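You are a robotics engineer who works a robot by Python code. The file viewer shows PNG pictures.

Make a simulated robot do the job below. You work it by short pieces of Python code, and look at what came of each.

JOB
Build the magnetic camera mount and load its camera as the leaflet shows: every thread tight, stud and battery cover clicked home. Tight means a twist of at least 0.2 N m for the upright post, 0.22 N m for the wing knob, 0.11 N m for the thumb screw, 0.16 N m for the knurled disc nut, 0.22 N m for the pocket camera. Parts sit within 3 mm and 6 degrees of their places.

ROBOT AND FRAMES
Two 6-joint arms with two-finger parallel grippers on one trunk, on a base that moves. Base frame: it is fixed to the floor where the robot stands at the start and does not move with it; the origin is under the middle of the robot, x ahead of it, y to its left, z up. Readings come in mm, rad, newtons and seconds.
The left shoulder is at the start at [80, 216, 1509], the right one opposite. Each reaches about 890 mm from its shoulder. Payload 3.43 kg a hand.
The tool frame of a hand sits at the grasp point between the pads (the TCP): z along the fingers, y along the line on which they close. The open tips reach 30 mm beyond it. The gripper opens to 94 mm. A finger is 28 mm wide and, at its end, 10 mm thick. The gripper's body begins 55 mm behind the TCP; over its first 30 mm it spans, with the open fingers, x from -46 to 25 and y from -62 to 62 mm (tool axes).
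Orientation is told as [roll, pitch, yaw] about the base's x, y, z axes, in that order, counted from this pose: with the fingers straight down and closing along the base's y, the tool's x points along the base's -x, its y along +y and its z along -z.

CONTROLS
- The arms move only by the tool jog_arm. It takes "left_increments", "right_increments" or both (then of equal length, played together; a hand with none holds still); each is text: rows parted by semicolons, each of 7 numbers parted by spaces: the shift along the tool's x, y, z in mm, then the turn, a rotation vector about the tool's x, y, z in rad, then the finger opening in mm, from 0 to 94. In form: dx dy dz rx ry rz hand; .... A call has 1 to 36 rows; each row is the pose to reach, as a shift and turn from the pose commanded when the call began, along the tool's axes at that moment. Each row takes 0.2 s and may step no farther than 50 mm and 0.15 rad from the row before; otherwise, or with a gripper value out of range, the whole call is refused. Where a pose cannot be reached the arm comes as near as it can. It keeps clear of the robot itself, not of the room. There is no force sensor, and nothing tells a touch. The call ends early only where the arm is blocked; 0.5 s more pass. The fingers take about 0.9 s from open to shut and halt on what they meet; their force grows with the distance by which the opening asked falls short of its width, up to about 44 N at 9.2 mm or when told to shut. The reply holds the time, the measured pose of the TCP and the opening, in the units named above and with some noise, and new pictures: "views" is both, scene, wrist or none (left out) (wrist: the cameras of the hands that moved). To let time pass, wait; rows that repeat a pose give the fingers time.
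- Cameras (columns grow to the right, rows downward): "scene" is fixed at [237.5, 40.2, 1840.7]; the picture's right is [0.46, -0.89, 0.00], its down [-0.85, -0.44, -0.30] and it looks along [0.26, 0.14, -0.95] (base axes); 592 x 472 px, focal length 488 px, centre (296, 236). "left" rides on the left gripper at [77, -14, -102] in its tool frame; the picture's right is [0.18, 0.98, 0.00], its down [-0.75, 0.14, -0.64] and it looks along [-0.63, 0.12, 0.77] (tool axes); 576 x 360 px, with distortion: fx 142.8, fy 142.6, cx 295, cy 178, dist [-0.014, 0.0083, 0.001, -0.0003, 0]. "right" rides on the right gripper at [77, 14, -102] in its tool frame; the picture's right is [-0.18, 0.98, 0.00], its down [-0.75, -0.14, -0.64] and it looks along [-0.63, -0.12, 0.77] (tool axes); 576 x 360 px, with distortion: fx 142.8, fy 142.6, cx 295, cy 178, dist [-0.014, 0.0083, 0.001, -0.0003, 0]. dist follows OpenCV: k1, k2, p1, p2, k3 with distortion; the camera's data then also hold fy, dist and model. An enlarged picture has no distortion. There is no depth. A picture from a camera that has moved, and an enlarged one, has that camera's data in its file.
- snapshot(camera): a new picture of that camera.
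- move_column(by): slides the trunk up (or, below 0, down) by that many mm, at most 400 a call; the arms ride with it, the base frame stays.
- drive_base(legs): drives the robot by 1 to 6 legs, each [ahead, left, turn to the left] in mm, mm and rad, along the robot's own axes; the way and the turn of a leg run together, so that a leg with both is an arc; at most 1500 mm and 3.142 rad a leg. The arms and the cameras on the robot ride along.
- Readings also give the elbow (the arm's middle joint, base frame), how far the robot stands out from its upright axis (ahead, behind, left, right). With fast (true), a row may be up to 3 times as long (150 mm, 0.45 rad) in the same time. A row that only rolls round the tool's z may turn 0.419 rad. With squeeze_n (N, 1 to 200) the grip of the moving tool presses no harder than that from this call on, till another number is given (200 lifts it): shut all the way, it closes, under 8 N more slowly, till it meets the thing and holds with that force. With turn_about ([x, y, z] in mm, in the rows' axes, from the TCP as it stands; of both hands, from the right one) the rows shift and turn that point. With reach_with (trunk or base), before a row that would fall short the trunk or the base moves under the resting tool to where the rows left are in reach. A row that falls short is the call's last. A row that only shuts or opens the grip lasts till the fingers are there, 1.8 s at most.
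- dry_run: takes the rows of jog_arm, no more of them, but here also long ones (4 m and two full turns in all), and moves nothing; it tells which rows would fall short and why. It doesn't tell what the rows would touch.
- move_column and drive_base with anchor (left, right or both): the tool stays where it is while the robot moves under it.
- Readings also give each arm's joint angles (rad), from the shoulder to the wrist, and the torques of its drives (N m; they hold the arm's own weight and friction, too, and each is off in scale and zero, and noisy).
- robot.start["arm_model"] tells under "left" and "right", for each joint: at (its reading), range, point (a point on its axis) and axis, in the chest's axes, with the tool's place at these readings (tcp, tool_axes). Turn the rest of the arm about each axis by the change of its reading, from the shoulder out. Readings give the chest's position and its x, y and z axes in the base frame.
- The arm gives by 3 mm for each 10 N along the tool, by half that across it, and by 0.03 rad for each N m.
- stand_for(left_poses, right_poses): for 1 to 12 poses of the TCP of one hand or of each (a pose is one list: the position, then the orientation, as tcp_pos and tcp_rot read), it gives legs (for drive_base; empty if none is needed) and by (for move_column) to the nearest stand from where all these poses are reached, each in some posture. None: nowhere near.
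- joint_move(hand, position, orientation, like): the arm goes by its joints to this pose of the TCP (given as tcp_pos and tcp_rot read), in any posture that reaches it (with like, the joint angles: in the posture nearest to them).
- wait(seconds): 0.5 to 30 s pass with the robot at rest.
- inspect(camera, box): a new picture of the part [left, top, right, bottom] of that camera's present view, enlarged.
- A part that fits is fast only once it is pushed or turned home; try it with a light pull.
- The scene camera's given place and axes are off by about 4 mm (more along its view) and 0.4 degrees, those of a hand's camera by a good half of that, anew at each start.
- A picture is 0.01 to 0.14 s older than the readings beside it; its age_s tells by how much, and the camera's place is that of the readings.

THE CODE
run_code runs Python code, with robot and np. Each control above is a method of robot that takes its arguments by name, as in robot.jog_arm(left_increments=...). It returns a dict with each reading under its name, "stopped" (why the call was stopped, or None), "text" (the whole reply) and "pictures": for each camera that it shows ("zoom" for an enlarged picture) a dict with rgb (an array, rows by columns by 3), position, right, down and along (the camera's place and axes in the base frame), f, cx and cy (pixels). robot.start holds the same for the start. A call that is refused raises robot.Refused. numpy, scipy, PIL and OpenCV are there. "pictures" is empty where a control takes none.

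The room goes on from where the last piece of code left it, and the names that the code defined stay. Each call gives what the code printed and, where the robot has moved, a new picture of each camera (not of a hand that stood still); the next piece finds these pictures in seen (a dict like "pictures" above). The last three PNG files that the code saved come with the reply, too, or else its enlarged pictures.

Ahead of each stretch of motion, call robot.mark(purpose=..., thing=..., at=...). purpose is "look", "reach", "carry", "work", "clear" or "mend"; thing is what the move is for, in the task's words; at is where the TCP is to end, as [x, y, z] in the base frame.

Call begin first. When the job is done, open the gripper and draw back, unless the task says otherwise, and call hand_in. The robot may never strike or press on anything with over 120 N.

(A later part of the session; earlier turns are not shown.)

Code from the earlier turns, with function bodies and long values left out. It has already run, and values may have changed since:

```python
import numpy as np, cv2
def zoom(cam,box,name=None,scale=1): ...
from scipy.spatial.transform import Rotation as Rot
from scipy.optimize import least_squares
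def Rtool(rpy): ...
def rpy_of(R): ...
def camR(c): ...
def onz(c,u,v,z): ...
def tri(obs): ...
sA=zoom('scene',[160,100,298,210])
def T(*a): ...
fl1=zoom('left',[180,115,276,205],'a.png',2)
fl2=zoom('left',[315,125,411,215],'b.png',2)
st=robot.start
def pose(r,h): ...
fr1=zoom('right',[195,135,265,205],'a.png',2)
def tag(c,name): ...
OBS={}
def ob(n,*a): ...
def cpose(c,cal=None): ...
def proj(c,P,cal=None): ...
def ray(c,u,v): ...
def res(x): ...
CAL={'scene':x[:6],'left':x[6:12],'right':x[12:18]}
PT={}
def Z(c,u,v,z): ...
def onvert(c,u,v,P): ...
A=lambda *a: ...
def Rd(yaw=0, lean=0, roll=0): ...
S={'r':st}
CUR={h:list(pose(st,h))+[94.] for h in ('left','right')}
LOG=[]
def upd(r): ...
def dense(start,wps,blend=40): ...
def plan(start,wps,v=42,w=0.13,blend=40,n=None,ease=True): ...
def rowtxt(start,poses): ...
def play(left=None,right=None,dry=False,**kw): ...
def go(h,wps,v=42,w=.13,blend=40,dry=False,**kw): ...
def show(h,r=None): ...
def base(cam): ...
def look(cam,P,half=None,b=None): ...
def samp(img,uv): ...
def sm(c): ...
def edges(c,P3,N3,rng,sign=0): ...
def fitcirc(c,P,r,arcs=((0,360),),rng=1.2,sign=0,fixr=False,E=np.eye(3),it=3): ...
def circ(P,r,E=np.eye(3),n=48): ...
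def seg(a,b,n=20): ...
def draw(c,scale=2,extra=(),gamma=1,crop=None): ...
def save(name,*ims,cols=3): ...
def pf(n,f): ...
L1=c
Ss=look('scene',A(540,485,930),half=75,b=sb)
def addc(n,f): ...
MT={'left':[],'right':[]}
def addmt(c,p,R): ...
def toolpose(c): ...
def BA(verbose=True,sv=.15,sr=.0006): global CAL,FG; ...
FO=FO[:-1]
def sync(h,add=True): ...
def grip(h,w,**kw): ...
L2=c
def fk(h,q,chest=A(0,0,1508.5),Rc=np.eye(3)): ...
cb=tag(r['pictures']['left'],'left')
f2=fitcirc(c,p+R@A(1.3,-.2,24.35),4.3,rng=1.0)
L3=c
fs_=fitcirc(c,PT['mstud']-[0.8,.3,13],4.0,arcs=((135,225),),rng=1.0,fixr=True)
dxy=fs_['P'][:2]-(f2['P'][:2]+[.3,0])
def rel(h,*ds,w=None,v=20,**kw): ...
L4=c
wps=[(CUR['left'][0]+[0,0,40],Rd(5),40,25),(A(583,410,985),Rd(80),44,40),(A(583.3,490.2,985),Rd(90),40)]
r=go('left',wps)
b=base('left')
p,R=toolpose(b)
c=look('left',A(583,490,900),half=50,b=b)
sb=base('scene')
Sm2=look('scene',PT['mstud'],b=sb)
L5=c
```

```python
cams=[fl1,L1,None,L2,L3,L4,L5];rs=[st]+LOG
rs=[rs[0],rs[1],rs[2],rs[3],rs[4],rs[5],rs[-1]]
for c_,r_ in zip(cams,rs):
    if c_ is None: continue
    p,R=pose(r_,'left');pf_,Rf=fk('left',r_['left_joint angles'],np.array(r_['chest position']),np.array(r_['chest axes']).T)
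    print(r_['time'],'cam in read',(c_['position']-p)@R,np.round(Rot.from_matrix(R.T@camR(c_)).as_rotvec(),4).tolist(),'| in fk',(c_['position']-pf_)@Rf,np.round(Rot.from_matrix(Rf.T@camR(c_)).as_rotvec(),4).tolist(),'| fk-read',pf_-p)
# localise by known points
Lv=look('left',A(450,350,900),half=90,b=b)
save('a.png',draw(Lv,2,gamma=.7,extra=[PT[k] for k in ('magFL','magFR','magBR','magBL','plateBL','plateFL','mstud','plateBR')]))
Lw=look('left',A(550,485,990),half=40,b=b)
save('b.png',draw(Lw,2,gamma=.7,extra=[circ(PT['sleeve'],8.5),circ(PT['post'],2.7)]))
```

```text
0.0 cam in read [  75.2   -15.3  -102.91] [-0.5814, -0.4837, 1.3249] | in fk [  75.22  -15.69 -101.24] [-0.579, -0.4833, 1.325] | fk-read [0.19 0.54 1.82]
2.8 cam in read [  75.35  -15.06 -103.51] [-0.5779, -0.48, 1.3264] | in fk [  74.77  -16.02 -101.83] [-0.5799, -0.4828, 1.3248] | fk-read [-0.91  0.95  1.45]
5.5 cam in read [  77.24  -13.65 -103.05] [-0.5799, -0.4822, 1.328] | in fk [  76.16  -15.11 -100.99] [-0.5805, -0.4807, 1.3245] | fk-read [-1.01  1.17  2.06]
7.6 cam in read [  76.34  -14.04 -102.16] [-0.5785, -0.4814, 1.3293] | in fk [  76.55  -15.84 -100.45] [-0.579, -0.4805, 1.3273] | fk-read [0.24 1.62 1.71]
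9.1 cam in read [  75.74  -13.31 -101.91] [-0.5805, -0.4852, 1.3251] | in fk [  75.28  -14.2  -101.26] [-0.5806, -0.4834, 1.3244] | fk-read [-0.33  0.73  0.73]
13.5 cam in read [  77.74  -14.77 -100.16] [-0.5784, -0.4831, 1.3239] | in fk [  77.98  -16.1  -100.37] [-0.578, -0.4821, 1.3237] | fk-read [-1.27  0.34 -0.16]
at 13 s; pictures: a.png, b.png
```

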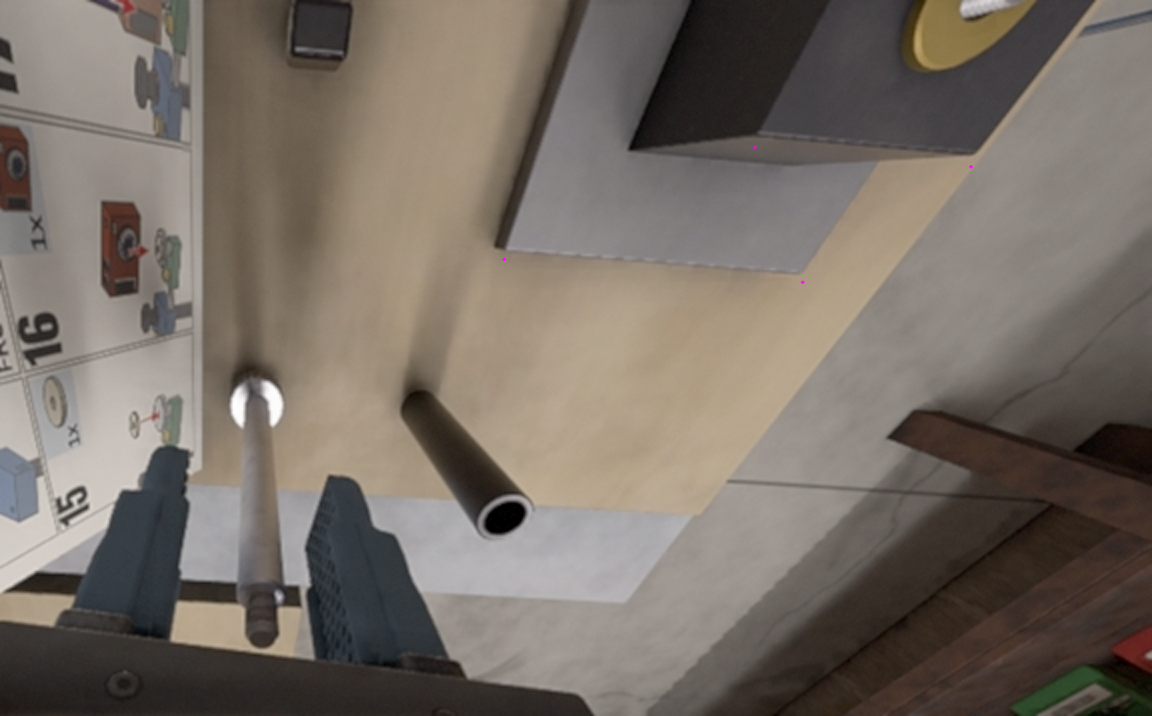

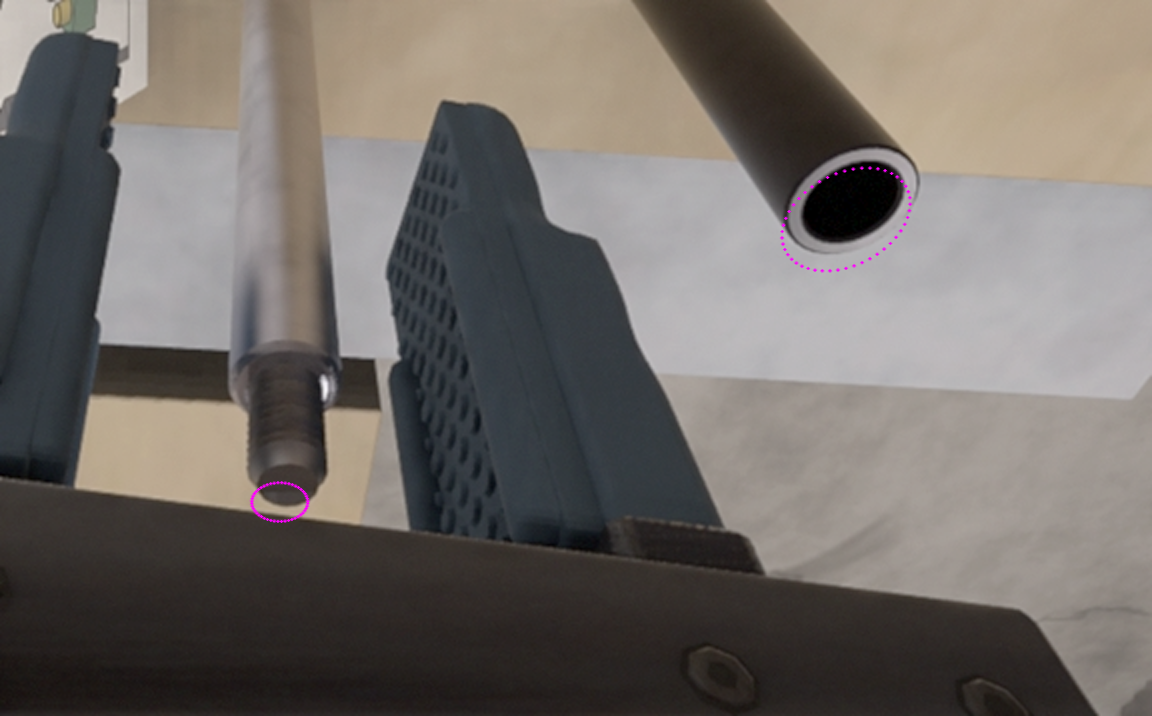

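```python
GM={'left':(A(76.6,-14.3,-102.2),Rot.from_rotvec([-0.5795,-0.4827,1.326]).as_matrix()),
    'right':(A(76.5,13.7,-103.),Rot.from_rotvec(np.mean(MT['right'],0)[3:]).as_matrix())}
TM={h:(GM[h][0]+GM[h][1]@CAL[h][:3],GM[h][1]@Rot.from_rotvec(CAL[h][3:]).as_matrix()) for h in GM}
VIEW={}
def vkey(c): return (c['name'],)+tuple(np.round(c['position'],1))
def regview(c,r_):
    k=vkey(c);h=c['name']
    if k in VIEW: return VIEW[k]
    if h=='scene': V=dict(h=h,p0=np.array(c['position'],float),R0=camR(c))
    else:
        p,R=pose(r_,h);R2=camR(c)@GM[h][1].T;p2=c['position']-R2@GM[h][0]
        V=dict(h=h,p0=.75*p+.25*p2,R0=Rot.from_matrix([R,R2]).mean().as_matrix(),read=p,camd=p2,t=r_['time'],w=r_[h+'_width'])
    V['p'],V['R']=V['p0'].copy(),V['R0'].copy();VIEW[k]=V;return V
TM['scene']=(CAL['scene'][:3].copy(),Rot.from_rotvec(CAL['scene'][3:]).as_matrix())
GM['scene']=(np.zeros(3),np.eye(3))
for c_,r_ in zip(cams,rs):
    if c_ is not None: regview(c_,r_)
regview(fr1,st);regview(sA,st)
def V_(c): return VIEW[vkey(c)]
def cpose(c,cal=None):
    V=V_(c);m=TM[c['name']];return V['p']+V['R']@m[0],V['R']@m[1]
def toolpose(c): V=V_(c);return V['p'],V['R']
def base(cam):
    b=tag(robot.snapshot(camera=cam)['pictures'][cam],cam);regview(b,S['r']);return b
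def BA(verbose=(),sv=.6,sr=.0015):
    global FG
    names=[n for n in OBS if len(OBS[n])>1];hs=['scene','left','right']
    views=sorted({vkey(o[0]) for n in names for o in OBS[n]}|{vkey(f[0]) for f in FO});vi={k:i for i,k in enumerate(views)};nv=len(views);o0=20+6*nv
    m0=np.array([np.r_[TM[h][0]-GM[h][0],Rot.from_matrix(GM[h][1].T@TM[h][1]).as_rotvec()] for h in hs])
    x0=np.r_[m0.ravel(),FG,np.zeros(6*nv),np.concatenate([tri(OBS[n])[0] for n in names])]
    L=[(i,o) for i,n in enumerate(names) for o in OBS[n]]
    pi=np.array([i for i,o in L]);cc=np.array([hs.index(o[0]['name']) for i,o in L]);vv=np.array([vi[vkey(o[0])] for i,o in L])
    VP=np.array([VIEW[k]['p0'] for k in views]);VR=np.array([VIEW[k]['R0'] for k in views]);GP=np.array([GM[h][0] for h in hs]);GR=np.array([GM[h][1] for h in hs])
    F=np.array([o[0]['f'] for i,o in L]);UV=np.array([[o[1]-o[0]['cx'],o[2]-o[0]['cy']] for i,o in L])
    sig=np.array([[.02]*3+[.00002]*3 if k==vkey(sA) else [sv]*3+[sr]*3 for k in views])
    FH=[f for f in FO if f[0]['name']!='scene']
    def un(x):
        m=x[:18].reshape(3,6);d=x[20:o0].reshape(nv,6)
        return GP+m[:,:3],GR@Rot.from_rotvec(m[:,3:]).as_matrix(),VP+d[:,:3],Rot.from_rotvec(d[:,3:]).as_matrix()@VR
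    def res(x):
        mp,mR,vp,vR=un(x);P=x[o0:].reshape(-1,3)[pi]
        q=np.einsum('ni,nij->nj',np.einsum('ni,nij->nj',P-vp[vv],vR[vv])-mp[cc],mR[cc])
        r=list(((F[:,None]*q[:,:2]/q[:,2:]-UV)/0.7).ravel())
        for (c,u,v,_,_,sx,sy,w) in FH:
            j=hs.index(c['name']);q=(A(sx*x[19],sy*(w/2+x[18]),30)-mp[j])@mR[j];r+=list((c['f']*q[:2]/q[2]+[c['cx']-u,c['cy']-v])/1.0)
        r+=list(x[:6]/[4,4,7,.007,.007,.007])+list(x[6:12]/[2,2,3,.004,.004,.004])+list(x[12:18]/[2,2,3,.004,.004,.004])+[(x[18]-1.2)/.7,(x[19]-14)/.5]
        r+=list((x[20:o0].reshape(nv,6)/sig).ravel())
        return np.array(r)
    s=least_squares(res,x0,loss='soft_l1',f_scale=1.5,x_scale='jac');x=s.x;mp,mR,vp,vR=un(x);FG=x[18:20]
    for j,h in enumerate(hs): TM[h]=(mp[j],mR[j]);print(h,mp[j],np.degrees(x[6*j+3:6*j+6]))
    for k,i in vi.items():
        V=VIEW[k];V['p'],V['R']=vp[i],vR[i]
        if 'read' in V and 'views' in verbose: print(k[0],V['t'],'true-read',V['p']-V['read'],'true-camd',V['p']-V['camd'],np.degrees(x[23+6*i:26+6*i]))
    print(FG,np.sqrt(np.mean(s.fun**2)))
    for i,n in enumerate(names):
        PT[n]=x[o0+3*i:o0+3+3*i]
        if n in verbose: print(n,PT[n],tri(OBS[n])[1])
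    print('finger res',s.fun[2*len(L):2*len(L)+2*len(FH)])
ob('plateBL',(Lv,508,249));ob('plateFL',(Lv,803,271));ob('magBL',(Lv,760,134));ob('magFL',(Lv,976,152));ob('post',(Lw,285,484));ob('sleeve',(Lw,853,200))
ob('collar',(Ss,773,452),(L5,577,250),(fl2,220,494));ob('mstud',(L4,571,409))
FO+=[(L3,458/2,179/2,0,0,1,-1,22.3),(L3,746/2,231/2,0,0,1,1,22.3)]
BA(['views','post','sleeve','collar','mstud','magFL','magFR','magBL','magBR','red1','plateFL'])
p,R=toolpose(Lw);print('post top in tool',(PT['post']-p)@R,'collar',(PT['collar']-p)@R,p)
```

```text
scene [1.58 3.94 1.76] [-0.12  0.36 -0.27]
left [  73.33  -15.19 -101.04] [-0.13  0.01 -0.11]
right [ 74.73  14.97 -99.34] [-0.04  0.05 -0.02]
left 2.8 true-read [ 0.63 -0.26  0.35] true-camd [-0.32  0.44 -0.74] [ 0.01 -0.01 -0.01]
left 0.0 true-read [ 0.6  -0.38  0.69] true-camd [-0.98  0.51 -0.18] [ 0.02  0.01 -0.01]
left 7.6 true-read [ 0.03  0.04 -0.04] true-camd [-0.08 -0.12  0.13] [-0.  0. -0.]
left 9.1 true-read [-0.06  0.61 -0.18] true-camd [-1.16 -0.3  -0.07] [ 0.  0. -0.]
left 13.5 true-read [-0.06 -0.3  -1.09] true-camd [-0.59  0.88  0.97] [ 0.02 -0.   -0.03]
right 0.0 true-read [ 0.24 -0.15  0.5 ] true-camd [-0.79  0.28 -0.82] [-0.01  0.01  0.01]
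[ 1.02 13.54] 0.47100092768738183
plateFL [382.42 399.78 863.92] [0.28, 0.05, 0.09, 0.22, 0.4]
magFL [415.74 373.62 918.62] [0.19, 0.59, 0.23, 0.2, 0.08]
magFR [421.69 324.83 919.28] [0.15, 0.04, 0.04, 0.17]
red1 [419.99  77.48 862.98] [0.09, 0.11, 0.14]
magBR [479.9  332.18 919.22] [0.19, 0.19]
magBL [474.28 380.65 919.22] [0.07, 0.22, 0.04, 0.26]
mstud [447.99 352.91 932.31] [0.05, 0.03, 0.04]
sleeve [503.22 480.4  954.17] [0.43, 0.38, 0.14, 0.07]
post [ 583.07  490.14 1014.43] [0.1, 0.18, 0.1]
collar [583.08 489.85 863.4 ] [0.12, 0.14, 0.17]
finger res [ 0.07  0.79 -0.08  0.25  0.53 -0.5   0.2  -0.95  0.67 -0.79 -0.23  0.42 -0.72 -0.08  0.43  0.4   0.1   0.19  0.33 -0.2  -0.84  0.22 -0.28 -0.11]
post top in tool [ -0.73   1.89 -28.64] collar [ -0.99   3.37 122.38] [585.24 489.3  985.81]
at 13 s; pictures: none, as the robot has not moved
```

```python
def sync(h,b=None):
    b=b or base(h);p,R=toolpose(b);print(h,'sync',p,'d',p-CUR[h][0],'rot',np.degrees(Rot.from_matrix(R@CUR[h][1].T).as_rotvec()))
    CUR[h][0],CUR[h][1]=p.copy(),R.copy();return b
sync('left')
go('left',[(A(583.08,490.0,967),Rd(90),26)],v=12);show('left')
grip('left',0,squeeze_n=200);show('left')
b=base('left');p,R=toolpose(b);print(p,np.degrees(rpy_of(R)))
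c=look('left',A(583,490,864),b=b);f=fitcirc(c,PT['collar'],11.8,arcs=((-50,50),(130,230)),rng=2);pf('collar',f);print((f['P']-p)@R)
save('a.png',draw(c,2,gamma=1));L6=c
```

```text
left sync [585.24 489.3  985.81] d [ 1.94 -0.9   0.81] rot [-0.21 -0.57 -0.26]
left t 14.5 pos [583.4 489.2 968.2] err [ 0.32 -0.8   1.2 ] rot err deg [-0.    0.4   0.18] w 26.5 
  q [0.499, 0.717, 0.0, 0.695, -0.002, -1.417, 1.075] tau [-0.48, 18.15, 0.52, 6.57, 0.03, -0.2, 0.0] chest z 1508.5
left t 15.0 pos [583.8 489.3 967.8] err [ 0.72 -0.7   0.8 ] rot err deg [-0.12  0.4   0.18] w 11.3 
  q [0.499, 0.721, 0.0, 0.689, -0.002, -1.415, 1.075] tau [-0.69, 17.56, 0.5, 6.99, 0.05, -0.15, -0.03] chest z 1508.5
[583.91 489.32 967.44] [ 0.37  0.1  90.22]
collar [583.42 489.72 863.4 ] r 11.98 mad 0.03
[ -0.6   -0.18 104.04]
at 15 s; pictures: scene, left, a.png
```

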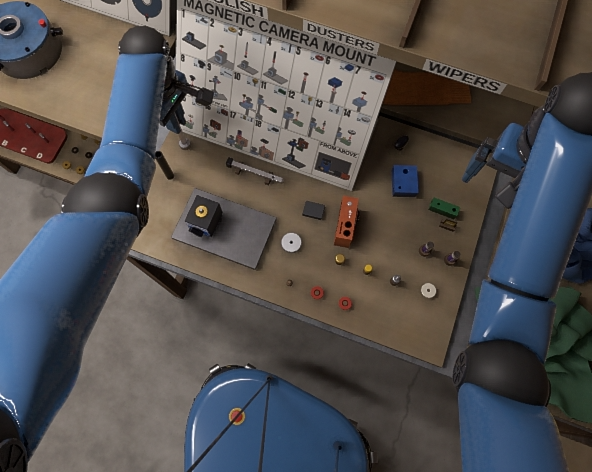

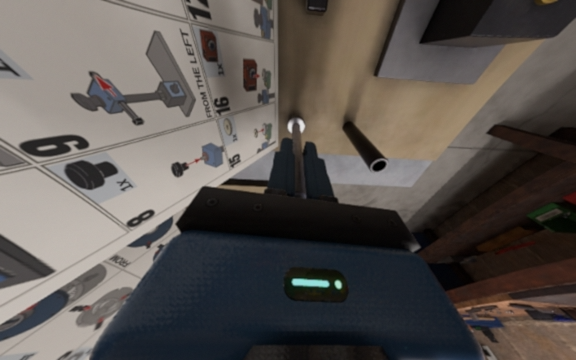

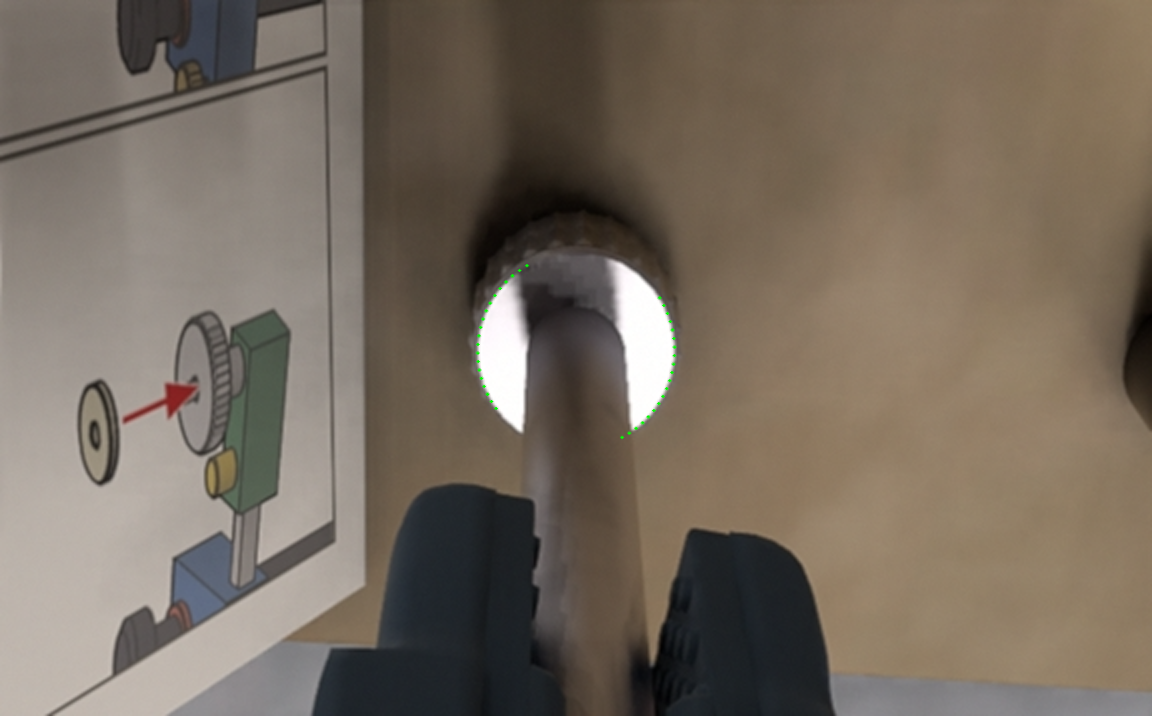

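```python
robot.mark(purpose='carry',thing='upright post',at=[448,353,1044])
M=PT['mstud'].copy()
wps=[(CUR['left'][0]+[0,0,30],Rd(92),0,20),(A(570,430,1060),Rd(125),0,40),(A(500,374,1070),Rd(170),0,20),(A(M[0]+.6,M[1],1050.3),Rd(186),0)]
go('left',wps,dry=True,w=.14)
r=go('left',wps,w=.14);show('left')
b=base('left');p,R=toolpose(b);print(p,np.degrees(rpy_of(R)))
c=look('left',M,b=b,half=45);f=fitcirc(c,p+R@A(-.6,-.2,104),11.9,arcs=((45,135),(225,315)),rng=1.5);pf('collar',f);print((f['P']-p)@R)
save('a.png',draw(c,2,gamma=.8,extra=[circ(np.r_[M[:2],923],12)]+[PT[k] for k in ('magFL','magFR','magBR','magBL')]));L7=c
sb=base('scene');S7=look('scene',M,b=sb);save('b.png',draw(S7,3,extra=[circ(np.r_[M[:2],923],12),circ(p+R@A(-.6,-.2,116),12.5)],crop=(M,300)))
```

```text
every row is in reach
left t 18.8 pos [ 450.5  352.3 1051.3] err [ 1.91 -0.61  1.  ] rot err deg [-0.1   0.39 -0.12] w 11.3 
  q [0.354, 0.152, 0.0, 1.855, 0.0, -2.014, 2.89] tau [-0.85, 10.19, 0.54, 7.53, 0.03, -0.15, 0.01] chest z 1508.5
[ 450.35  352.01 1051.13] [   0.08   -0.42 -174.12]
collar [449.16 351.61 947.14] r 12.19 mad 0.12
[ -0.47   0.13 104.  ]
at 19 s; pictures: scene, left, a.png, b.png
```

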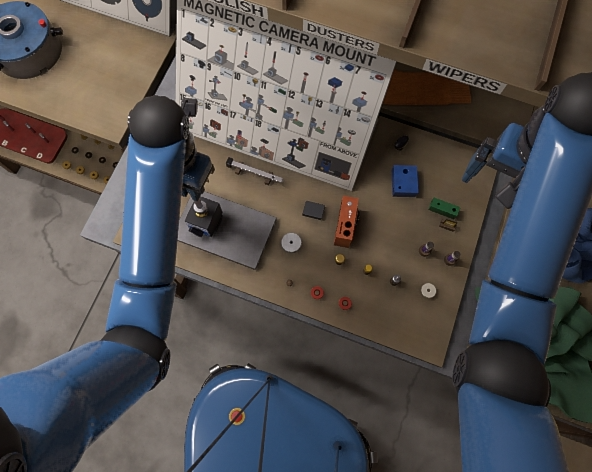

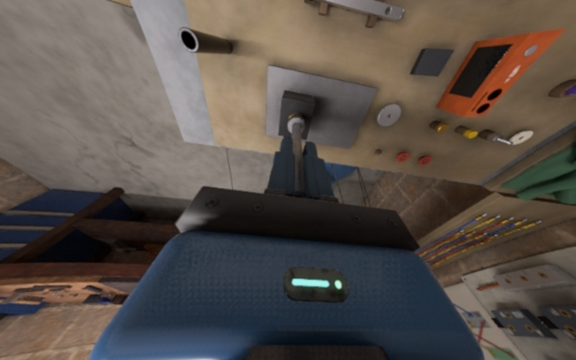

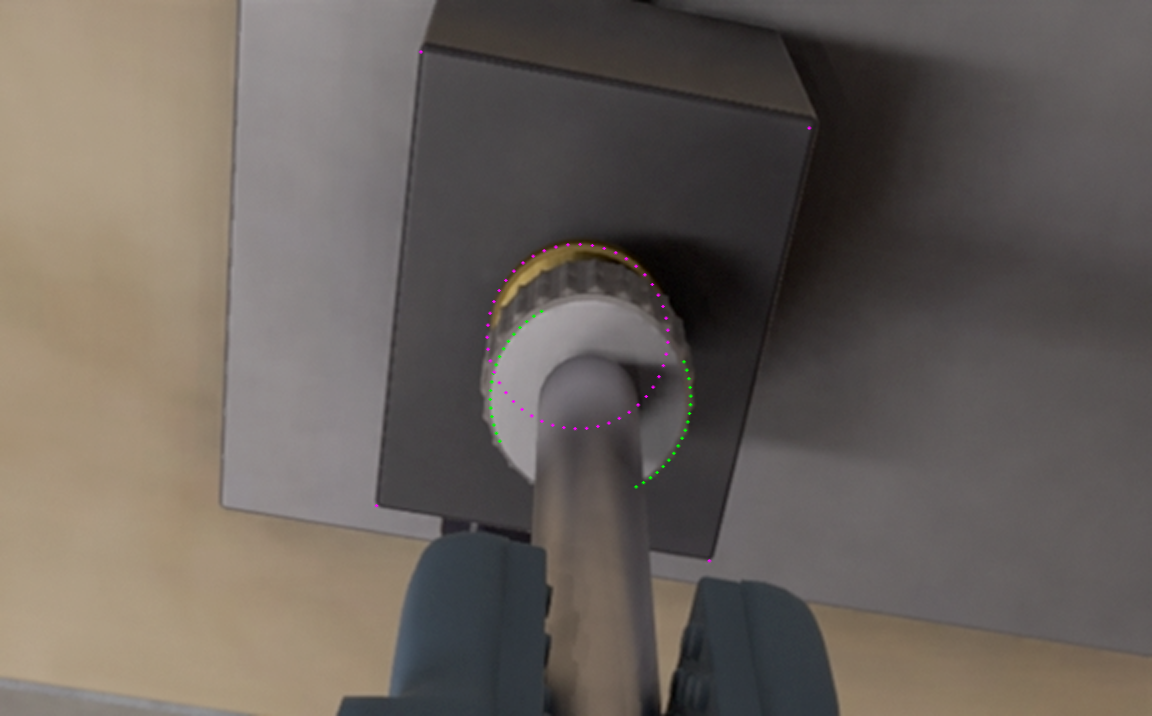

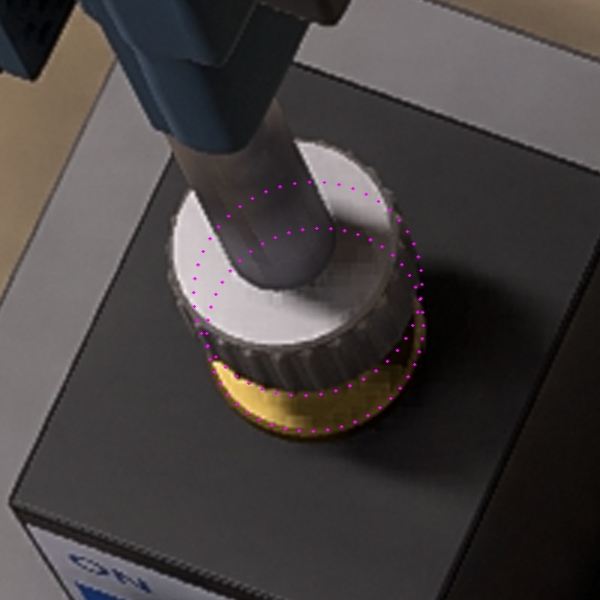

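```python
ob('magBL',(L7,423,45));ob('magBR',(L7,817,120));ob('magFL',(L7,377,503));ob('magFR',(L7,712,558));ob('plateFL',(L7,221,506))
fsn=fitcirc(S7,f['P'],11.9,arcs=((-170,-20),(110,190)),rng=1.5);pf('scene collar',fsn)
L7['ov']=[];fl_=fitcirc(L7,f['P'],11.9,arcs=((-140,-40),(0,130)),rng=1.0,sign=-1);pf('hand collar',fl_)
OBS['c1']=[fsn['ob'],fl_['ob']]
BA(['views','mstud','c1'])
p,R=toolpose(L7);print(p,(PT['c1']-p)@R)
save('a.png',draw(S7,3,crop=(M,300)),draw(L7,3,crop=(M,300)))
```

```text
scene collar [449.7  352.72 947.14] r 12.24 mad 0.098
hand collar [449.57 351.69 947.14] r 12.2 mad 0.136
scene [2.76 3.54 1.63] [-0.13  0.3  -0.25]
left [  73.1   -15.29 -100.75] [-0.12  0.06 -0.09]
right [ 74.64  14.97 -99.14] [-0.05  0.04 -0.02]
left 2.8 true-read [ 0.65 -0.37  0.5 ] true-camd [-0.3   0.33 -0.59] [ 0.01 -0.   -0.02]
left 0.0 true-read [ 0.65 -0.4   1.03] true-camd [-0.94  0.49  0.16] [ 0.02  0.01 -0.02]
left 7.6 true-read [ 0.03  0.04 -0.04] true-camd [-0.08 -0.12  0.13] [0. 0. 0.]
left 9.1 true-read [ 0.1   0.61 -0.09] true-camd [-1.   -0.3   0.02] [ 0.  0. -0.]
left 18.8 true-read [-0.72 -0.05 -0.75] true-camd [-0.14  1.11 -0.06] [-0.    0.    0.01]
left 13.5 true-read [ 0.15 -0.34 -0.94] true-camd [-0.38  0.84  1.12] [ 0.02 -0.   -0.02]
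right 0.0 true-read [ 0.31 -0.21  0.47] true-camd [-0.72  0.22 -0.84] [-0.02  0.01  0.01]
[ 0.96 13.51] 0.4819250550135563
mstud [448.24 352.91 932.27] [0.05, 0.04, 0.04]
c1 [449.65 352.12 948.59] [0.05, 0.05]
finger res [-0.1   0.75 -0.27  0.25  0.73 -0.53  0.38 -0.99  0.64 -0.71 -0.28  0.38 -0.67 -0.04  0.49  0.31  0.3   0.19  0.33 -0.27 -0.53  0.24 -0.37 -0.19]
[ 449.78  352.25 1050.55] [  0.61  -0.04 101.96]
at 19 s; pictures: a.png
```

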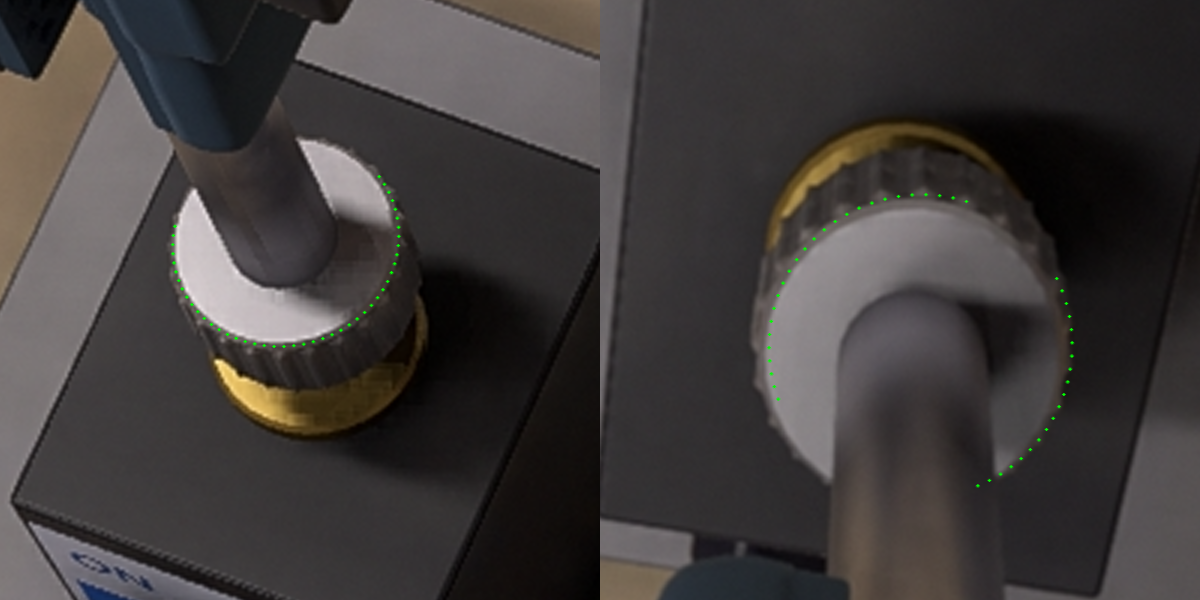

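```python
M=PT['mstud'].copy()
sync('left',L7)
def jac(h,r_):
    q=np.array(r_[h+'_joint angles']);ch=np.array(r_['chest position']);Rc=np.array(r_['chest axes']).T;p,R=fk(h,q,ch,Rc);J=[]
    for i in (0,1,3,4,5,6):
        q2=q.copy();q2[i]+=1e-4;p2,R2=fk(h,q2,ch,Rc);J.append(np.r_[(p2-p)/1e-4/1000,Rot.from_matrix(R2@R.T).as_rotvec()/1e-4])
    return np.array(J).T
def tau(h,r_): return np.array(r_[h+'_joint torques'])[[0,1,3,4,5,6]]
def wrench(h,ref,r_=None):
    r_=r_ or S['r'];J=jac(h,r_);dt=tau(h,r_)-tau(h,ref);sg=A(.3,.4,.3,.08,.08,.03)
    Am=J.T/sg[:,None];pr=np.diag(1/A(15,15,15,.8,.8,.5));w=np.linalg.solve(Am.T@Am+pr@pr,Am.T@(dt/sg))
    return w  # what the hand puts on the thing
ref=S['r']
Rg=Rd(186);off=Rg@A(.6,0,0)
robot.mark(purpose='carry',thing='upright post',at=[448,353,1040])
tp=lambda z:A(M[0]-off[0],M[1]-off[1],z)
go('left',[(tp(1049.3),Rg,0,0),(tp(1044.5),Rg,0)],v=2.5);show('left');print(wrench('left',ref))
def collar_scene(z0):
    sb=base('scene');c=look('scene',M,b=sb);f=fitcirc(c,np.r_[M[:2],z0],12.2,arcs=((-170,-20),(110,190)),rng=2.0)
    u,v=f['ob'][1:];P=onvert(c,2*u,2*v,M);return c,P
c,P=collar_scene(942.5);print('collar on axis',P)
save('a.png',draw(c,3,crop=(M,300)))
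```

```text
left sync [ 449.78  352.25 1050.55] d [ 1.18 -0.66  0.25] rot [-0.13  0.41 -0.11]
left t 20.0 pos [ 447.1  352.4 1046.9] err [-0.54 -0.44  2.4 ] rot err deg [ 0.01 -0.11  0.34] w 11.3 
  q [0.358, 0.138, 0.0, 1.857, 0.0, -1.995, 2.894] tau [-0.2, 9.68, 0.51, 7.33, -0.04, -0.15, -0.04] chest z 1508.5
[-1.15  1.42 -0.87 -0.2  -0.2  -0.05]
collar on axis [447.88 353.14 943.86]
at 20 s; pictures: scene, left, a.png
```

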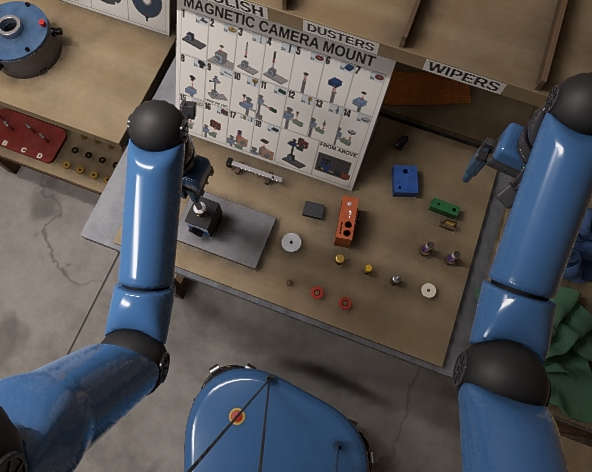

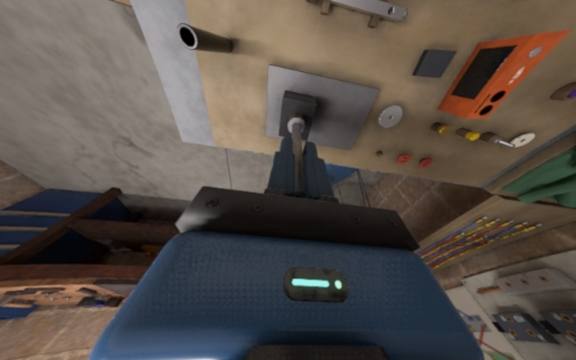

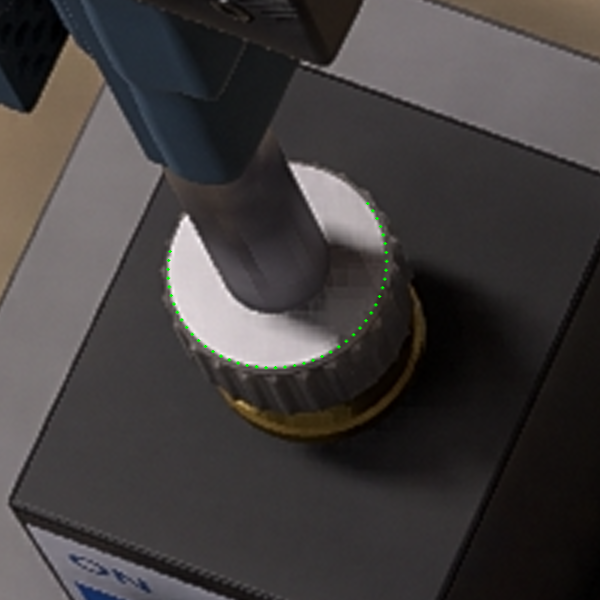

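```python
go('left',[(tp(1040.0),Rg,0)],v=2.5);show('left');print(wrench('left',ref))
c,P=collar_scene(940);print('collar on axis',P)
save('a.png',draw(c,3,crop=(M,300)))
```

```text
left t 20.8 pos [ 448.1  353.2 1045.1] err [0.46 0.36 5.1 ] rot err deg [ 0.01 -0.11  0.34] w 11.3 
  q [0.36, 0.14, 0.0, 1.852, 0.002, -1.99, 2.894] tau [-0.15, 6.06, 0.68, 3.94, -0.4, -0.24, 0.0] chest z 1508.2
[  0.29   2.06 -11.04  -0.01   0.3   -0.01]
collar on axis [448.22 352.92 942.13]
at 21 s; pictures: scene, a.png
```

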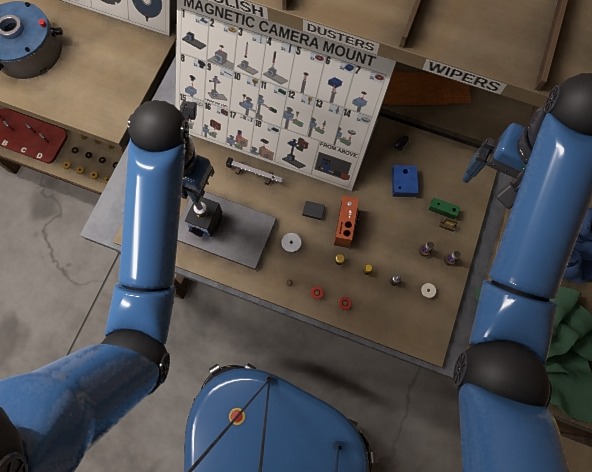

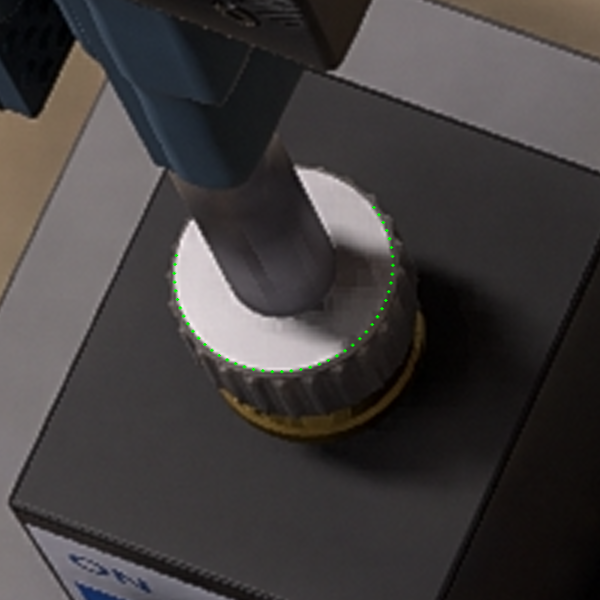

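```python
def spin(h,ang,step=.36,w=None,dz=0,**kw):
    # ang>0: clockwise seen from above (deg)
    a=np.radians(ang);N=int(np.ceil(abs(a)/step+(1 if abs(a)>2*step else 0)));wt=np.ones(N)
    if N>=4: wt[0]=.55;wt[-1]=.5
    s=np.cumsum(wt)/wt.sum();w=CUR[h][2] if w is None else w
    r=upd(robot.jog_arm(**{h+'_increments':'; '.join('0 0 %.2f 0 0 %.4f %.1f'%(dz*k,a*k,w) for k in s)},**kw))
    CUR[h]=[CUR[h][0]+CUR[h][1]@A(0,0,dz),CUR[h][1]@Rot.from_rotvec([0,0,a]).as_matrix(),w]
    if r['stopped']: print(r['text'])
    return r
robot.mark(purpose='work',thing='upright post',at=[448,353,1041])
spin('left',330);show('left');print(wrench('left',ref))
c,P=collar_scene(940);print('collar on axis',P)
save('a.png',draw(c,3,crop=(M,300)))
```

```text
left t 24.6 pos [ 448.3  351.5 1044.9] err [ 0.66 -1.34  4.9 ] rot err deg [ 0.07 -0.09  0.3 ] w 11.3 
  q [0.358, 0.138, 0.0, 1.85, 0.0, -1.986, -2.866] tau [-0.02, 7.3, 0.61, 5.49, -0.25, -0.35, -0.06] chest z 1508.0
[-1.61  1.82 -6.28 -0.13 -0.03 -0.07]
collar on axis [448.19 352.94 940.98]
at 25 s; pictures: scene, left, a.png
```

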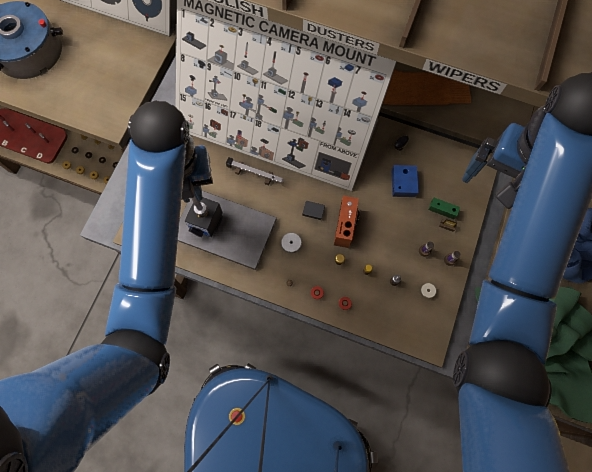

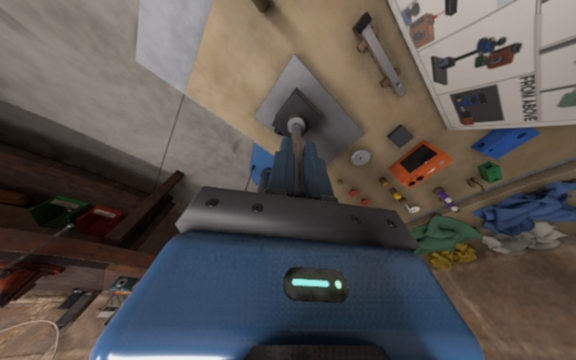

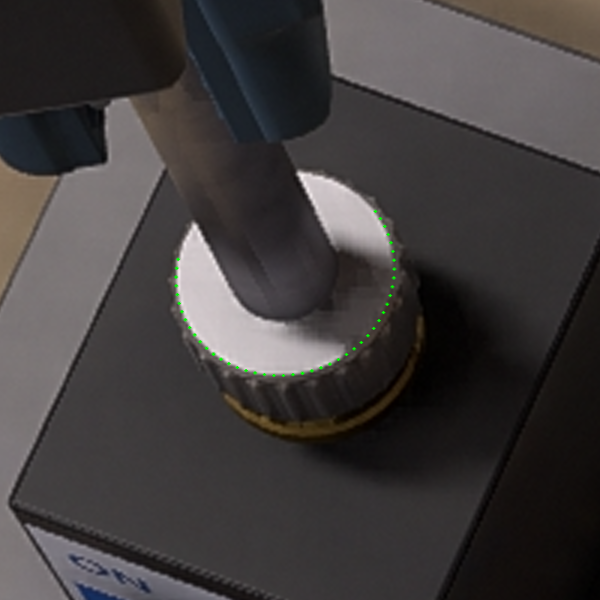

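```python
def stroke(h,back,fwd,wopen,dz=0,**kw):
    grip(h,wopen);spin(h,-back,step=.4);r0=grip(h,0,**kw)
    try: r=spin(h,fwd,step=.39,dz=dz)
    except robot.Refused as e:
        print('refused',e);r=spin(h,fwd,step=.39)
    print('tau7 before/after',r0[h+'_joint torques'][6],r[h+'_joint torques'][6],'w',r[h+'_width'],'wrench',wrench(h,r0));return r
stroke('left',330,330,24,dz=1.15);show('left')
c,P=collar_scene(940);print('collar on axis',P)
save('a.png',draw(c,3,crop=(M,300)))
```

```text
tau7 before/after -0.03 -0.07 w 11.5 wrench [-1.96  2.9   1.51  0.17 -0.19 -0.04]
left t 34.3 pos [ 446.2  352.5 1040.2] err [-1.44 -0.34  1.35] rot err deg [ 0.03 -0.05  0.02] w 11.5 
  q [0.358, 0.133, 0.0, 1.843, 0.002, -1.972, -2.871] tau [1.02, 10.03, 0.5, 7.64, -0.87, -0.02, -0.07] chest z 1508.3
collar on axis [448.17 352.95 939.93]
at 34 s; pictures: scene, left, a.png
```

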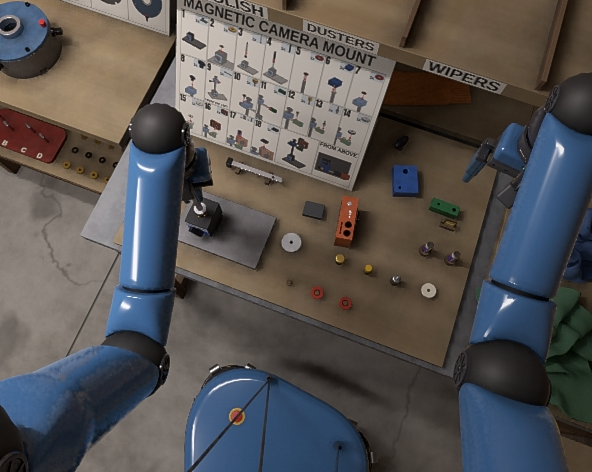

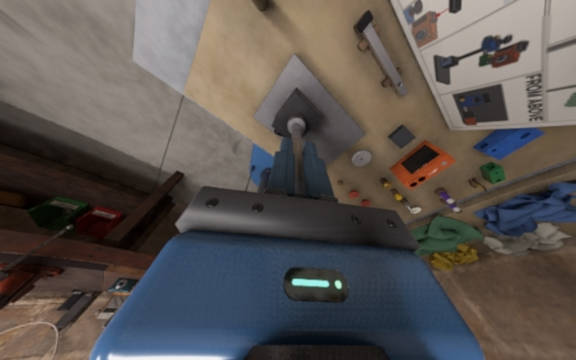

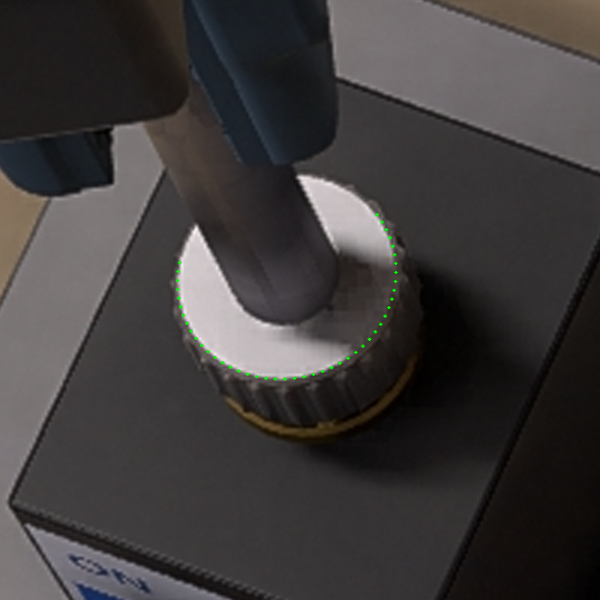

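```python
def spin(h,ang,step=.36,w=None,dz=0,dxy=(0,0),**kw):
    a=np.radians(ang);N=int(np.ceil(abs(a)/step+(1 if abs(a)>2*step else 0)));wt=np.ones(N)
    if N>=4: wt[0]=.55;wt[-1]=.5
    s=np.cumsum(wt)/wt.sum();w=CUR[h][2] if w is None else w;d=A(dxy[0],dxy[1],-dz);dt=d@CUR[h][1]
    r=upd(robot.jog_arm(**{h+'_increments':'; '.join('%.2f %.2f %.2f 0 0 %.4f %.1f'%(*(dt*k),a*k,w) for k in s)},**kw))
    CUR[h]=[CUR[h][0]+d,CUR[h][1]@Rot.from_rotvec([0,0,a]).as_matrix(),w]
    if r['stopped']: print(r['text'])
    return r
def stroke(h,back,fwd,wopen,dz=0,dxy=(0,0),**kw):
    grip(h,wopen);spin(h,-back,step=.4,dxy=dxy);r0=grip(h,0,**kw)
    r=spin(h,fwd,step=.39,dz=dz)
    print('tau7 before/after',r0[h+'_joint torques'][6],r[h+'_joint torques'][6],'w',r[h+'_width'],'wrench',wrench(h,r0));return r
for k in range(2):
    r=stroke('left',330,330,24,dz=1.1,dxy=(.8,0) if k==0 else (0,0));show('left')
    c,P=collar_scene(939-k);print('collar on axis',P)
    if r['left_joint torques'][6]<-.15: break
save('a.png',draw(c,3,crop=(M,300)))
```

```text
tau7 before/after -0.08 -0.05 w 11.4 wrench [-2.75  0.2   1.65  0.43 -0.63  0.03]
left t 43.1 pos [ 449.1  353.  1038.6] err [0.66 0.16 0.85] rot err deg [ 0.21 -0.2  -0.04] w 11.4 
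  q [0.358, 0.133, 0.0, 1.838, 0.0, -1.965, -2.871] tau [0.52, 10.53, 0.47, 7.73, -0.61, 0.07, -0.05] chest z 1508.4
collar on axis [448.15 352.97 938.72]
tau7 before/after 0.01 -0.08 w 11.7 wrench [-2.1   1.95 -1.34 -0.14 -0.37 -0.09]
left t 51.8 pos [ 448.1  352.3 1037.8] err [-0.34 -0.54  1.15] rot err deg [-0.09  0.22  0.02] w 11.7 
  q [0.36, 0.136, 0.0, 1.833, 0.002, -1.97, -2.871] tau [0.63, 9.24, 0.43, 6.71, -0.51, -0.01, -0.08] chest z 1509.1
collar on axis [448.14 352.97 937.51]
at 52 s; pictures: scene, a.png
```

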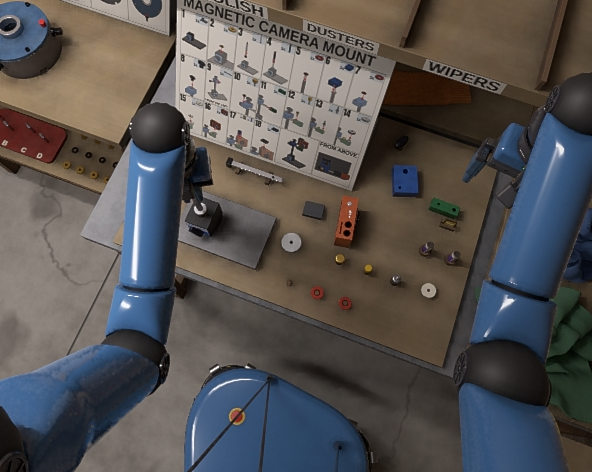

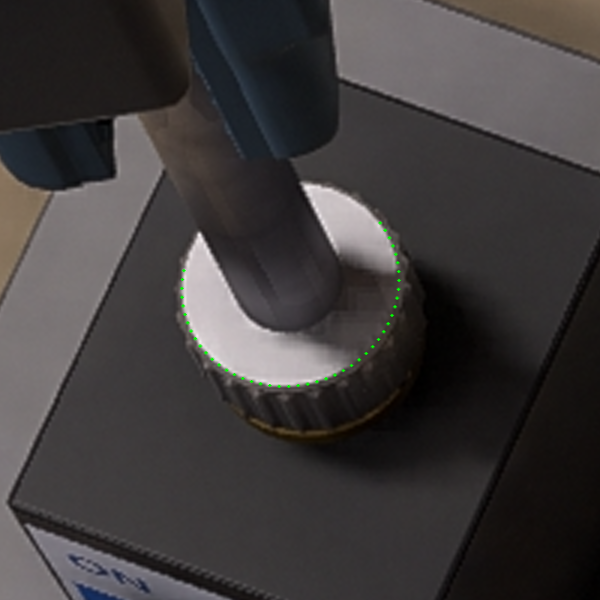

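```python
t7=lambda h,r=None:(r or S['r'])[h+'_joint torques'][6]
grip('left',24);spin('left',-330,step=.4);r0=grip('left',0);print('zero',t7('left'))
tot=0
for a in (100,40,40,40,40,35,35):
    r=spin('left',a,dz=a/360*1.0 if tot<120 else 0);tot+=a
    p,R=pose(r,'left');print(tot,'tau7',t7('left'),'yaw err',np.degrees(Rot.from_matrix(R@CUR['left'][1].T).as_rotvec())[2],'w',r['left_width'])
    if t7('left')<-.2: break
c,P=collar_scene(937);print('collar on axis',P)
save('a.png',draw(c,3,crop=(M,300)))
```

```text
zero -0.02
100 tau7 -0.05 yaw err 0.23014809047278087 w 11.4
140 tau7 -0.37 yaw err 0.9252433441101259 w 11.4
collar on axis [448.29 352.87 932.99]
at 59 s; pictures: scene, left, a.png
```

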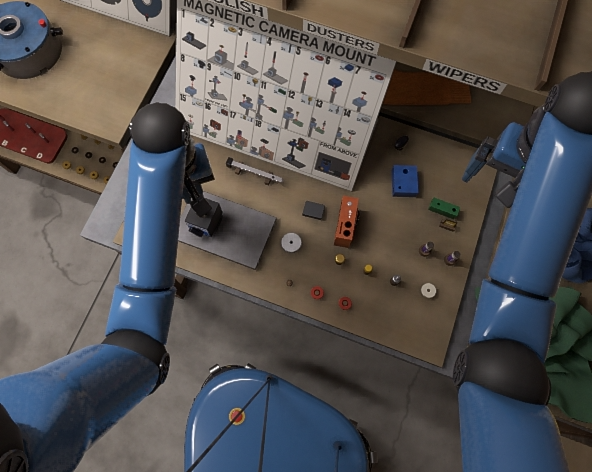

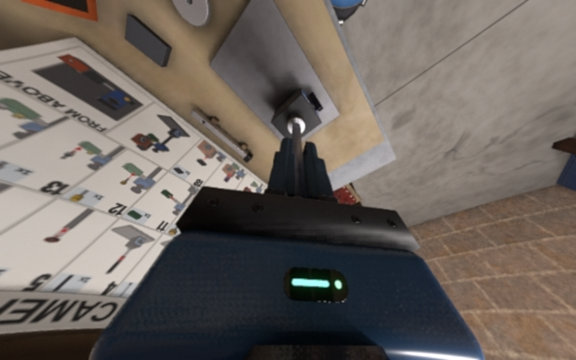

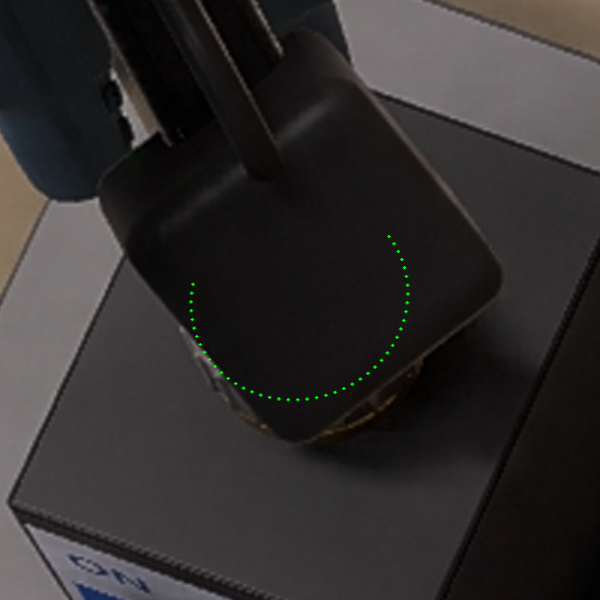

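```python
ZB=851.6
def cyl(P,r,z0,z1): return np.concatenate([circ(A(P[0],P[1],z),r,n=12) for z in np.linspace(z0,z1,max(2,int((z1-z0)/6)))])
def boxpts(c,half,yaw,step=7):
    g=np.stack(np.meshgrid(*[np.linspace(-h,h,max(2,int(2*h/step)+1)) for h in half]),-1).reshape(-1,3)
    g=g[(np.abs(np.abs(g)-half)<1e-6).any(1)];return g@Rot.from_euler('z',yaw,degrees=True).as_matrix().T+c
U=A(np.cos(np.radians(7)),np.sin(np.radians(7)),0);Vv=A(-U[1],U[0],0);Zz=A(0,0,1)
lf=A(653.6,112,855)
WORLD={'post':cyl(M,6,923,1086),'mag':boxpts(A(M[0]-3,M[1],891),A(36,25,28),7),'sleeve':cyl(PT['sleeve'],8.5,852,954),
 'leaflet':np.array([lf+Vv*a+(U*.5+Zz*.866)*t for a in np.linspace(0,410,42) for t in np.linspace(0,315,32)]+[lf+U*a+Zz*z for a in np.linspace(0,190,20) for z in np.linspace(0,270,20) if z<a*1.73]),
 'shelf':np.array([A(771,80,0)+Vv*a+U*d+Zz*z for a in np.linspace(-500,600,111) for d,z in ((0,1160),(0,1175),(0,1190),(0,1230),(20,1160),(40,1160),(60,1160),(80,1160),(100,1160),(130,1160))]),
 'bar':boxpts(A(593,313,870),A(8,68,8),7),'camera':boxpts(A(574,91,882),A(41,22,31),18),'cover':boxpts(A(575,165,857),A(16,21,6),13),'disc':cyl(PT['disc'],22,852,863),
 'blue':boxpts(A(724,20,864),A(32,25,13),27),'knob':boxpts(A(799,62,866),A(21,11,15),-22),'green':boxpts(A(707,-78,863),A(11,28,11),5),'card':boxpts(A(675,-102,870),A(8,16,19),7),
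 'bat1':cyl(PT['bat1'],8,852,903),'bat2':cyl(PT['bat2'],8,852,903),'stud':cyl(PT['stud'],8,852,903),'pin':cyl(A(507,8),7,852,884),'thumb':cyl(A(499,68),9,852,879),
 'red1':cyl(PT['red1'],13,852,863),'red2':cyl(PT['red2'],13,852,863),'felt':cyl(PT['felt'],15,852,863)}
def sdbox(q,c,h): d=np.abs(q-c)-h;return np.linalg.norm(np.maximum(d,0),axis=1)+np.minimum(d.max(1),0)
def shoulder(h,r_=None):
    r_=r_ or S['r'];return np.array(r_['chest position'])+np.array(r_['chest axes']).T@A(79.6,215.6 if h=='left' else -215.6,0)
def elbow(sh,wr):
    d=wr-sh;D=np.linalg.norm(d);hz=A(d[0],d[1],0);rr=np.linalg.norm(hz);hz/=rr
    a=np.arctan2(rr,-d[2])-np.arccos(np.clip((364.2**2+D*D-319.7**2)/(2*364.2*D),-1,1));return sh+364.2*(np.sin(a)*hz-np.cos(a)*Zz)
def hand_parts(h,w):
    cy=-14 if h=='left' else 14
    return {'finger':[(A(0,s*(w/2+5.5),17),A(14,5.5,13)) for s in (1,-1)]+[(A(0,s*(w/2+8),-25),A(15,10,30)) for s in (1,-1)],
     'body':[(A(-10.5,0,-70),A(35.5,62,15)),(A(0,0,-112),A(44,55,28))],'cam':[(A(84,cy,-112),A(26,22,26)),(A(60,cy,-135),A(30,14,18))],'wrist':[(A(0,0,-195),A(46,46,55))]}
def clear(h,poses,skip=(),sh=None,lim=25,extra={}):
    sh=shoulder(h) if sh is None else sh;out={}
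    for i,(p,R,w) in enumerate(poses):
        wr=p-205*R[:,2];el=elbow(sh,wr);hp=hand_parts(h,w);hp.update(extra)
        for n,Q in WORLD.items():
            if n in skip: continue
            q=(Q-p)@R
            for k,bs in hp.items():
                d=min(sdbox(q,*b_).min() for b_ in bs)
                if d<out.get((n,k),(lim,))[0]: out[n,k]=(round(d,1),i)
            t=np.clip((Q-el)@(wr-el)/319.7**2,0,1);d=np.linalg.norm(Q-el-t[:,None]*(wr-el),axis=1).min()-48
            if d<out.get((n,'forearm'),(lim,))[0]: out[n,'forearm']=(round(d,1),i)
    print('clearance (%d rows):'%len(poses),{k:(float(v[0]),v[1]) for k,v in out.items()})
def check(h,wps,skip=(),extra={},**kw):
    ps=plan(CUR[h],wps,**kw);clear(h,plan(CUR[h],wps,v=10,w=.04,blend=kw.get('blend',40)),skip,extra=extra);play(**{h:ps},dry=True);return ps
SL=PT['sleeve'].copy();Rs=Rd(0,40)
gs=A(SL[0],SL[1],932)-Rs@A(0,0,12)
sv=CUR['left'][2];CUR['left'][2]=34
p0=CUR['left'][0]
wpsS=[(p0+A(35,37,12),Rd(46),36,15),(A(505,450,1045),Rd(25,12),40,30),(gs+[0,0,32],Rs,40)]
check('left',wpsS+[(gs,Rs,30)])
CUR['left'][2]=sv
Rp=Rd(-20,40)
print(robot.dry_run(left_increments=rowtxt(CUR['left'],[(gs+[0,0,100],Rs,0),(A(M[0],M[1]+40,1180),Rp,0),(A(M[0],M[1],1172)-Rp@A(0,0,12),Rp,0),(A(M[0],M[1],1017)-Rp@A(0,0,12),Rp,0)]))['text'])
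```

```text
clearance (38 rows): {('post', 'finger'): (9.1, 0), ('post', 'body'): (6.5, 0), ('sleeve', 'finger'): (4.5, 37)}
every row is in reach
every row is in reach
at 59 s; pictures: scene
```

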